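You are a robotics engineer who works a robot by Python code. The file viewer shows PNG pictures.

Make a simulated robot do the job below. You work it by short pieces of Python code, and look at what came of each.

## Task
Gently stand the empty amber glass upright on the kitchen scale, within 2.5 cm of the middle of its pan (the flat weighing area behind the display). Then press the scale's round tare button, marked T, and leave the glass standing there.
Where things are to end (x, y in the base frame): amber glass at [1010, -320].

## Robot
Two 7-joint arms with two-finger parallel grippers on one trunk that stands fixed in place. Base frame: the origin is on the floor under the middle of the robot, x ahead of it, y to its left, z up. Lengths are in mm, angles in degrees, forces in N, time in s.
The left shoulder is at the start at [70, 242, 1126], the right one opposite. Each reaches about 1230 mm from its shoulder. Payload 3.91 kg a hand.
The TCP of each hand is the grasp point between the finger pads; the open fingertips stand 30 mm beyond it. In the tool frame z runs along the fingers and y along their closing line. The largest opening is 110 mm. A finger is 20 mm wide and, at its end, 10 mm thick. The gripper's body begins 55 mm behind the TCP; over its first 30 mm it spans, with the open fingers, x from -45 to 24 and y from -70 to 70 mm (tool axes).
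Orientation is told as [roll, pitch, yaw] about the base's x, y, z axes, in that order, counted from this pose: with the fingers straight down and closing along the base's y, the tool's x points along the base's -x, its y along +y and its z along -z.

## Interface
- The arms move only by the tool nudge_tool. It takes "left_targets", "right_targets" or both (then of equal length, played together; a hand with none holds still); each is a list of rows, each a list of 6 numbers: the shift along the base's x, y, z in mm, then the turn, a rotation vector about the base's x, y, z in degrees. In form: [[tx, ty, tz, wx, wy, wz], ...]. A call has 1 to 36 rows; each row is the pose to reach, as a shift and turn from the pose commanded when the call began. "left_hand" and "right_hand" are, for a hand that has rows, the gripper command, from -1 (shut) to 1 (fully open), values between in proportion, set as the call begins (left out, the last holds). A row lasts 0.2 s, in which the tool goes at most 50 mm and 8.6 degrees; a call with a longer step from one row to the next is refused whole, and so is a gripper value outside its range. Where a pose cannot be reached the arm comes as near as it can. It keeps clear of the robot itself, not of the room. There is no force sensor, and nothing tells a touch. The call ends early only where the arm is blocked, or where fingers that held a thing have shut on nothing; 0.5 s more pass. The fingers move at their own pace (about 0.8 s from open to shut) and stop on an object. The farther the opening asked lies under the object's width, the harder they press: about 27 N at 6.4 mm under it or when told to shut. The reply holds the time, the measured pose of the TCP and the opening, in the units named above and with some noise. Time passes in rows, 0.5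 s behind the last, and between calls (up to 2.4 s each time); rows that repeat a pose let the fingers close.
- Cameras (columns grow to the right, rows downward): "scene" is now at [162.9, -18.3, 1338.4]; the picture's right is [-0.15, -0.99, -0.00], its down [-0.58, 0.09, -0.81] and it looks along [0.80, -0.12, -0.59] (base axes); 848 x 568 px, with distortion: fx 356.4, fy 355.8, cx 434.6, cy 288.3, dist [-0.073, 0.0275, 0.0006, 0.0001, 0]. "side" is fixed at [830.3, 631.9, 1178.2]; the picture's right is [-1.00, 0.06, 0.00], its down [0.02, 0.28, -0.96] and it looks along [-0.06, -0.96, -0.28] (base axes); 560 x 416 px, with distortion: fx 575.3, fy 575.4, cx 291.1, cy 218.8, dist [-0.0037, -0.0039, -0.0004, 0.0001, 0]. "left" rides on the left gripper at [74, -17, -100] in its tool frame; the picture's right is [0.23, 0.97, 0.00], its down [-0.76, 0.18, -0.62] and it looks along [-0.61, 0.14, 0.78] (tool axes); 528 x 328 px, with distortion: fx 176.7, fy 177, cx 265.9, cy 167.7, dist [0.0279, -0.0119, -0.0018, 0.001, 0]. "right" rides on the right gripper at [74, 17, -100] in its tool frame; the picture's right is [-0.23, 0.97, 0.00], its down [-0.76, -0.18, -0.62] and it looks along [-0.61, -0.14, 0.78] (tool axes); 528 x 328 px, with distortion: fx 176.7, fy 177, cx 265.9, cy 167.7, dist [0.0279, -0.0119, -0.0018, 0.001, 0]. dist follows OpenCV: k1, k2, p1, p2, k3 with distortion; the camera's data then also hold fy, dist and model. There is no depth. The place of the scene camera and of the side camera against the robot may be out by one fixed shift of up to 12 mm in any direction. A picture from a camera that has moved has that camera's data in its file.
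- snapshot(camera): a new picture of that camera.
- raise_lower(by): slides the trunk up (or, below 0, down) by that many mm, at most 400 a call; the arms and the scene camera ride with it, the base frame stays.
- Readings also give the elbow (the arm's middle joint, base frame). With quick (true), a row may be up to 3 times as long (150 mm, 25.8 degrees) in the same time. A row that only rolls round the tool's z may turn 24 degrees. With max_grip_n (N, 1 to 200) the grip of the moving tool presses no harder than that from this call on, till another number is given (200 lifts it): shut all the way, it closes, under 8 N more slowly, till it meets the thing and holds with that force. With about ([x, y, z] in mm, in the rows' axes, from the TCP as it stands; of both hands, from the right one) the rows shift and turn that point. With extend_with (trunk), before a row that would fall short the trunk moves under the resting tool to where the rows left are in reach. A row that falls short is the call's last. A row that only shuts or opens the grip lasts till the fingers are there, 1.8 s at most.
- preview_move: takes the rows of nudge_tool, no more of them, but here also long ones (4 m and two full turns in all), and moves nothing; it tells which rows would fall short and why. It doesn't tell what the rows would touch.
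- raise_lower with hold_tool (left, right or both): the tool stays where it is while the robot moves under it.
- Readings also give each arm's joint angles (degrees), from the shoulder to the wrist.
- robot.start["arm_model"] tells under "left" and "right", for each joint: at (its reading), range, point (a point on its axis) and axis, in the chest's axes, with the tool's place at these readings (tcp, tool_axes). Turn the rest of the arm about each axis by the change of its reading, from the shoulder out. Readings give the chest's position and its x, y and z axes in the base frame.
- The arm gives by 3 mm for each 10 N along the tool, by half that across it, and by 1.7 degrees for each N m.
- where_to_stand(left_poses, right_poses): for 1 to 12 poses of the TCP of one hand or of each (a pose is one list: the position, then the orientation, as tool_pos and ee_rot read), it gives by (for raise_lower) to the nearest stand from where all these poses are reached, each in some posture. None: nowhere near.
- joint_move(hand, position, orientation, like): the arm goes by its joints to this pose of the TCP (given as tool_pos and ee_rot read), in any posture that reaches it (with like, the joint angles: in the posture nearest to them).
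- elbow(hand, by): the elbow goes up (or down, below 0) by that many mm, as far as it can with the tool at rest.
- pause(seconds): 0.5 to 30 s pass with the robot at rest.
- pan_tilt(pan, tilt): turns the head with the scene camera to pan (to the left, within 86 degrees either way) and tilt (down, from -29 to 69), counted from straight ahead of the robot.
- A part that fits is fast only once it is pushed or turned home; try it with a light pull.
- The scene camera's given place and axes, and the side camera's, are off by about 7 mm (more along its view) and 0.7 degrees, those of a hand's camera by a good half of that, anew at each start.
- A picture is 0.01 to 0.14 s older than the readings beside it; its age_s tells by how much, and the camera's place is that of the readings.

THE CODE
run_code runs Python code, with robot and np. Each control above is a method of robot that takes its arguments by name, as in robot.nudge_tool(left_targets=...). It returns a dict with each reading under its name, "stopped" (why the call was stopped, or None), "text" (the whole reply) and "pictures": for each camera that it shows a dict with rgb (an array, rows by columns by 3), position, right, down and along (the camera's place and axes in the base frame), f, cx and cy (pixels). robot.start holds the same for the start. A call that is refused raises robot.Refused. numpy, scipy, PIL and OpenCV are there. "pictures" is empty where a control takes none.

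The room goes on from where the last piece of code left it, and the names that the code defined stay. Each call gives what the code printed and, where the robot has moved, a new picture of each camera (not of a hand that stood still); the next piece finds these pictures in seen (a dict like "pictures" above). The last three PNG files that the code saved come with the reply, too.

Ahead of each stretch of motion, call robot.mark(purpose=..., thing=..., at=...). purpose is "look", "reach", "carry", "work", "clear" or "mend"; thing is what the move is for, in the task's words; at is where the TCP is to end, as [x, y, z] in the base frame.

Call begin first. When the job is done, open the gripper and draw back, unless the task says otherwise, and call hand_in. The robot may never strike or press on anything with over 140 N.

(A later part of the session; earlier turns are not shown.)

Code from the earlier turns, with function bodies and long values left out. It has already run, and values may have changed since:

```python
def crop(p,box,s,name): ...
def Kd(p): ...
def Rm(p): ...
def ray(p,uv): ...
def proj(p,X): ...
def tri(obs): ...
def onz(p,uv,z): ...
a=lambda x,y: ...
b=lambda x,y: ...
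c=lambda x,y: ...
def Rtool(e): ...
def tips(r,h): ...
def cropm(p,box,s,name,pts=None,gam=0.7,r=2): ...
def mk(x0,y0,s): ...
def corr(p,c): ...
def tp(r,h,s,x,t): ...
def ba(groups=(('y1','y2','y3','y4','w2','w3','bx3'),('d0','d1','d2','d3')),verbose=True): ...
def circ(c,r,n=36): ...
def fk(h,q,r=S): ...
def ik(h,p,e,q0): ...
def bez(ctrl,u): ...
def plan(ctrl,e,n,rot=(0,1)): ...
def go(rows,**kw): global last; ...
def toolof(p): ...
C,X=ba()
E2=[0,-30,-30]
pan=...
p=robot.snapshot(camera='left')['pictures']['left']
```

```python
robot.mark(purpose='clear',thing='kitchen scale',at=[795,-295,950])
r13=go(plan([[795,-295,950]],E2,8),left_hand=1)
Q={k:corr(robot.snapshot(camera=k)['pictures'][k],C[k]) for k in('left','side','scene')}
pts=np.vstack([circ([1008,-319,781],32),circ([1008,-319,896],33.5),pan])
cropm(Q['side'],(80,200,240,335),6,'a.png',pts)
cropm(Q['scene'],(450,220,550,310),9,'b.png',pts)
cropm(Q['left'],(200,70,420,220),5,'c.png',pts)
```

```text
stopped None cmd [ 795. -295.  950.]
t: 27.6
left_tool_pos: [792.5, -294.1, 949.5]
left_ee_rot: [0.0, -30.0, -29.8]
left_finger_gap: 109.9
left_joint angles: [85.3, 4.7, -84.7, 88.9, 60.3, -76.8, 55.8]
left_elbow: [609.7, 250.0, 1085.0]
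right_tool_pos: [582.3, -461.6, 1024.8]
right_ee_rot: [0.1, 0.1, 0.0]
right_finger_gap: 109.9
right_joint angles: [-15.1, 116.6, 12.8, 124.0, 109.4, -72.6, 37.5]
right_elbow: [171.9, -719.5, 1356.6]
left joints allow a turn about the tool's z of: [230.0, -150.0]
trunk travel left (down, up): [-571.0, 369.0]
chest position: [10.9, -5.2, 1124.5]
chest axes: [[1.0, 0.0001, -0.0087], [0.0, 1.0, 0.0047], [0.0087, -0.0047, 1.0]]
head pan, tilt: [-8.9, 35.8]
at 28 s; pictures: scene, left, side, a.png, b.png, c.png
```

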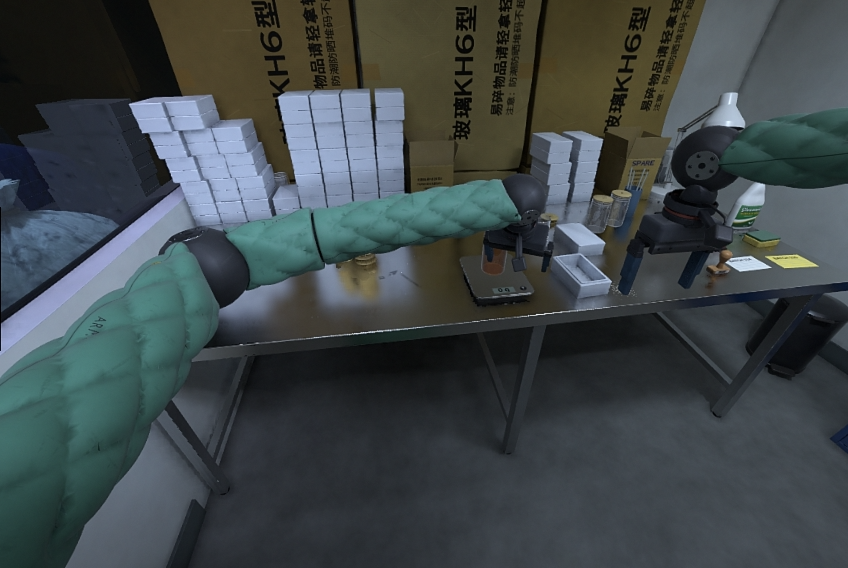

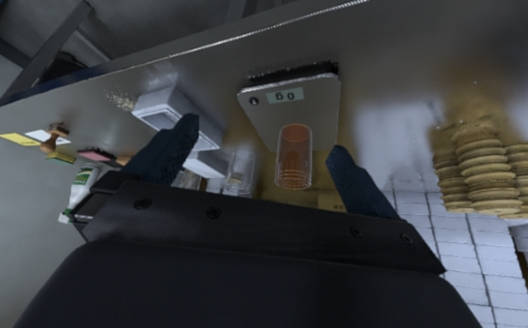

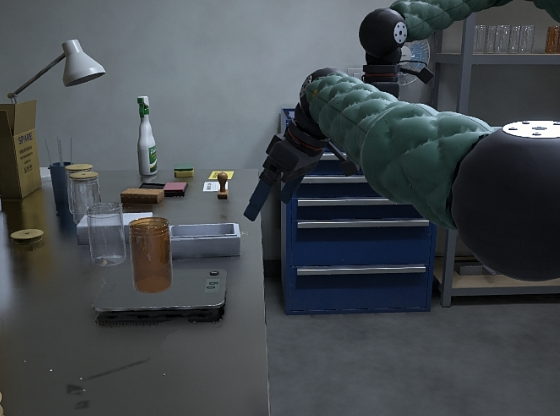

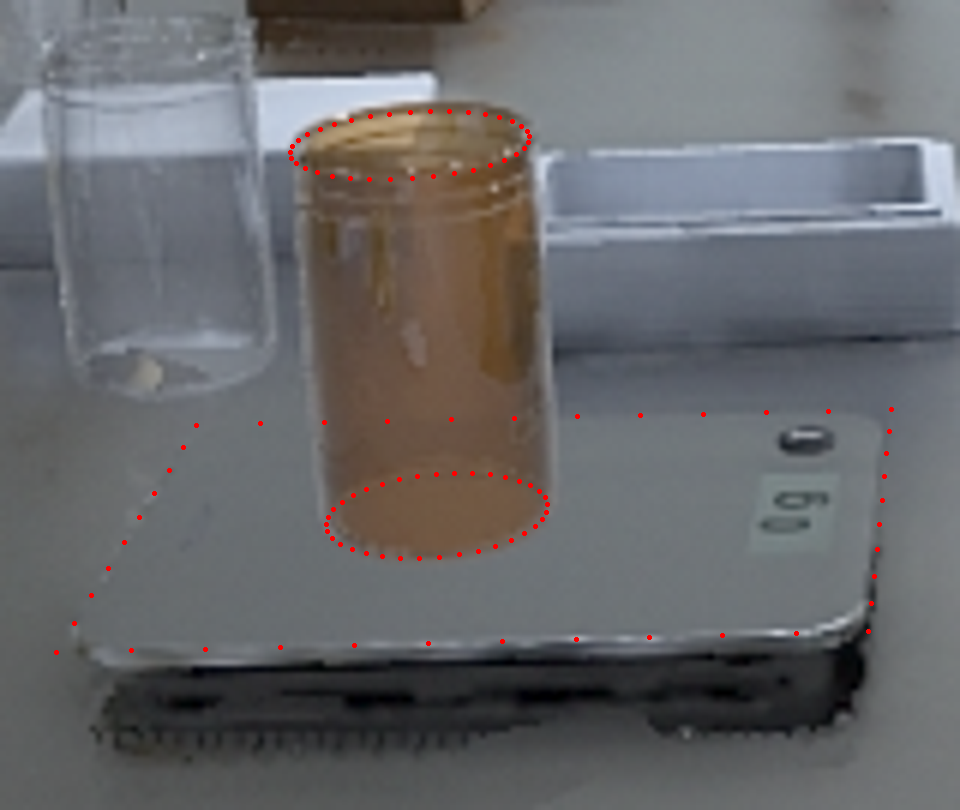

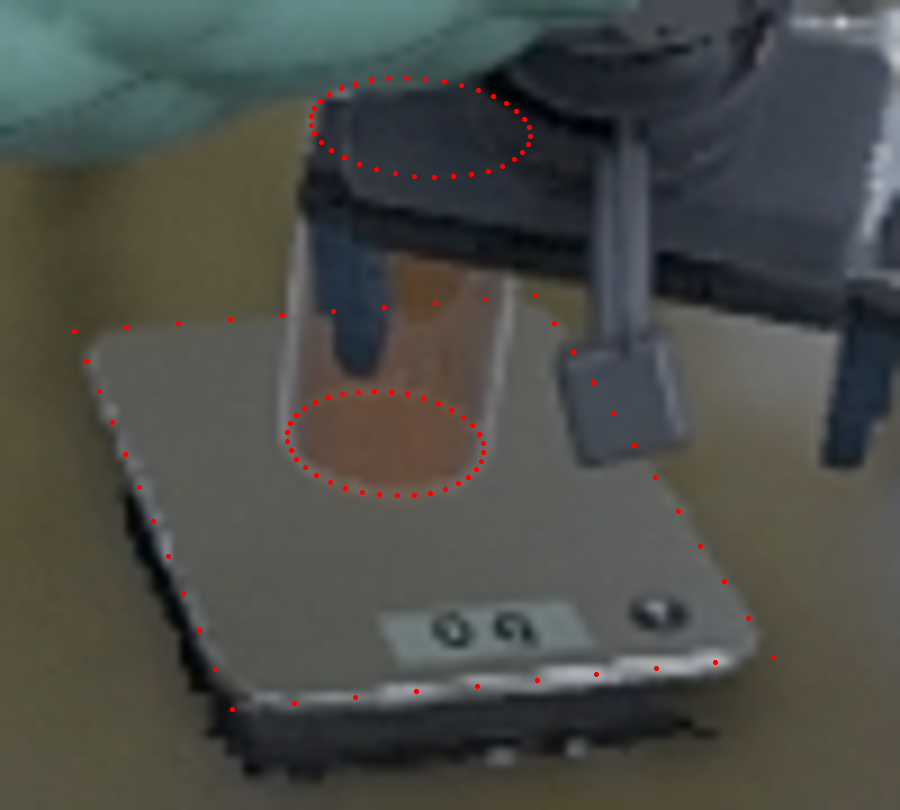

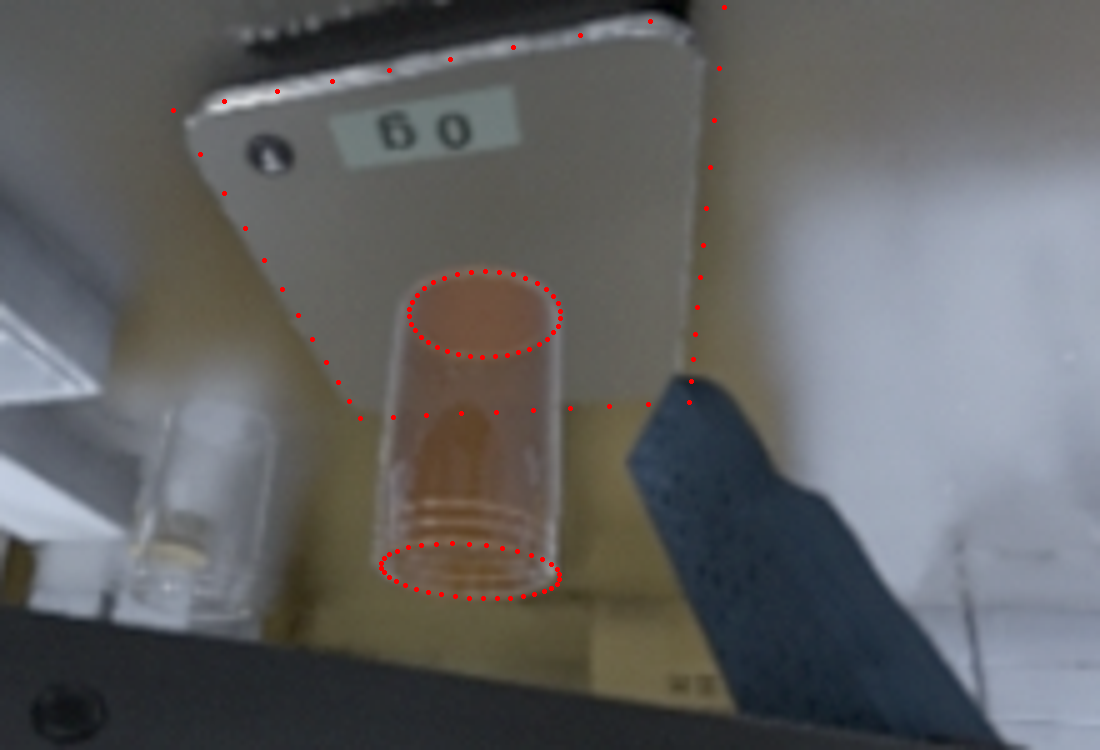

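Request:
hand_in()

```text
Handed in.
```

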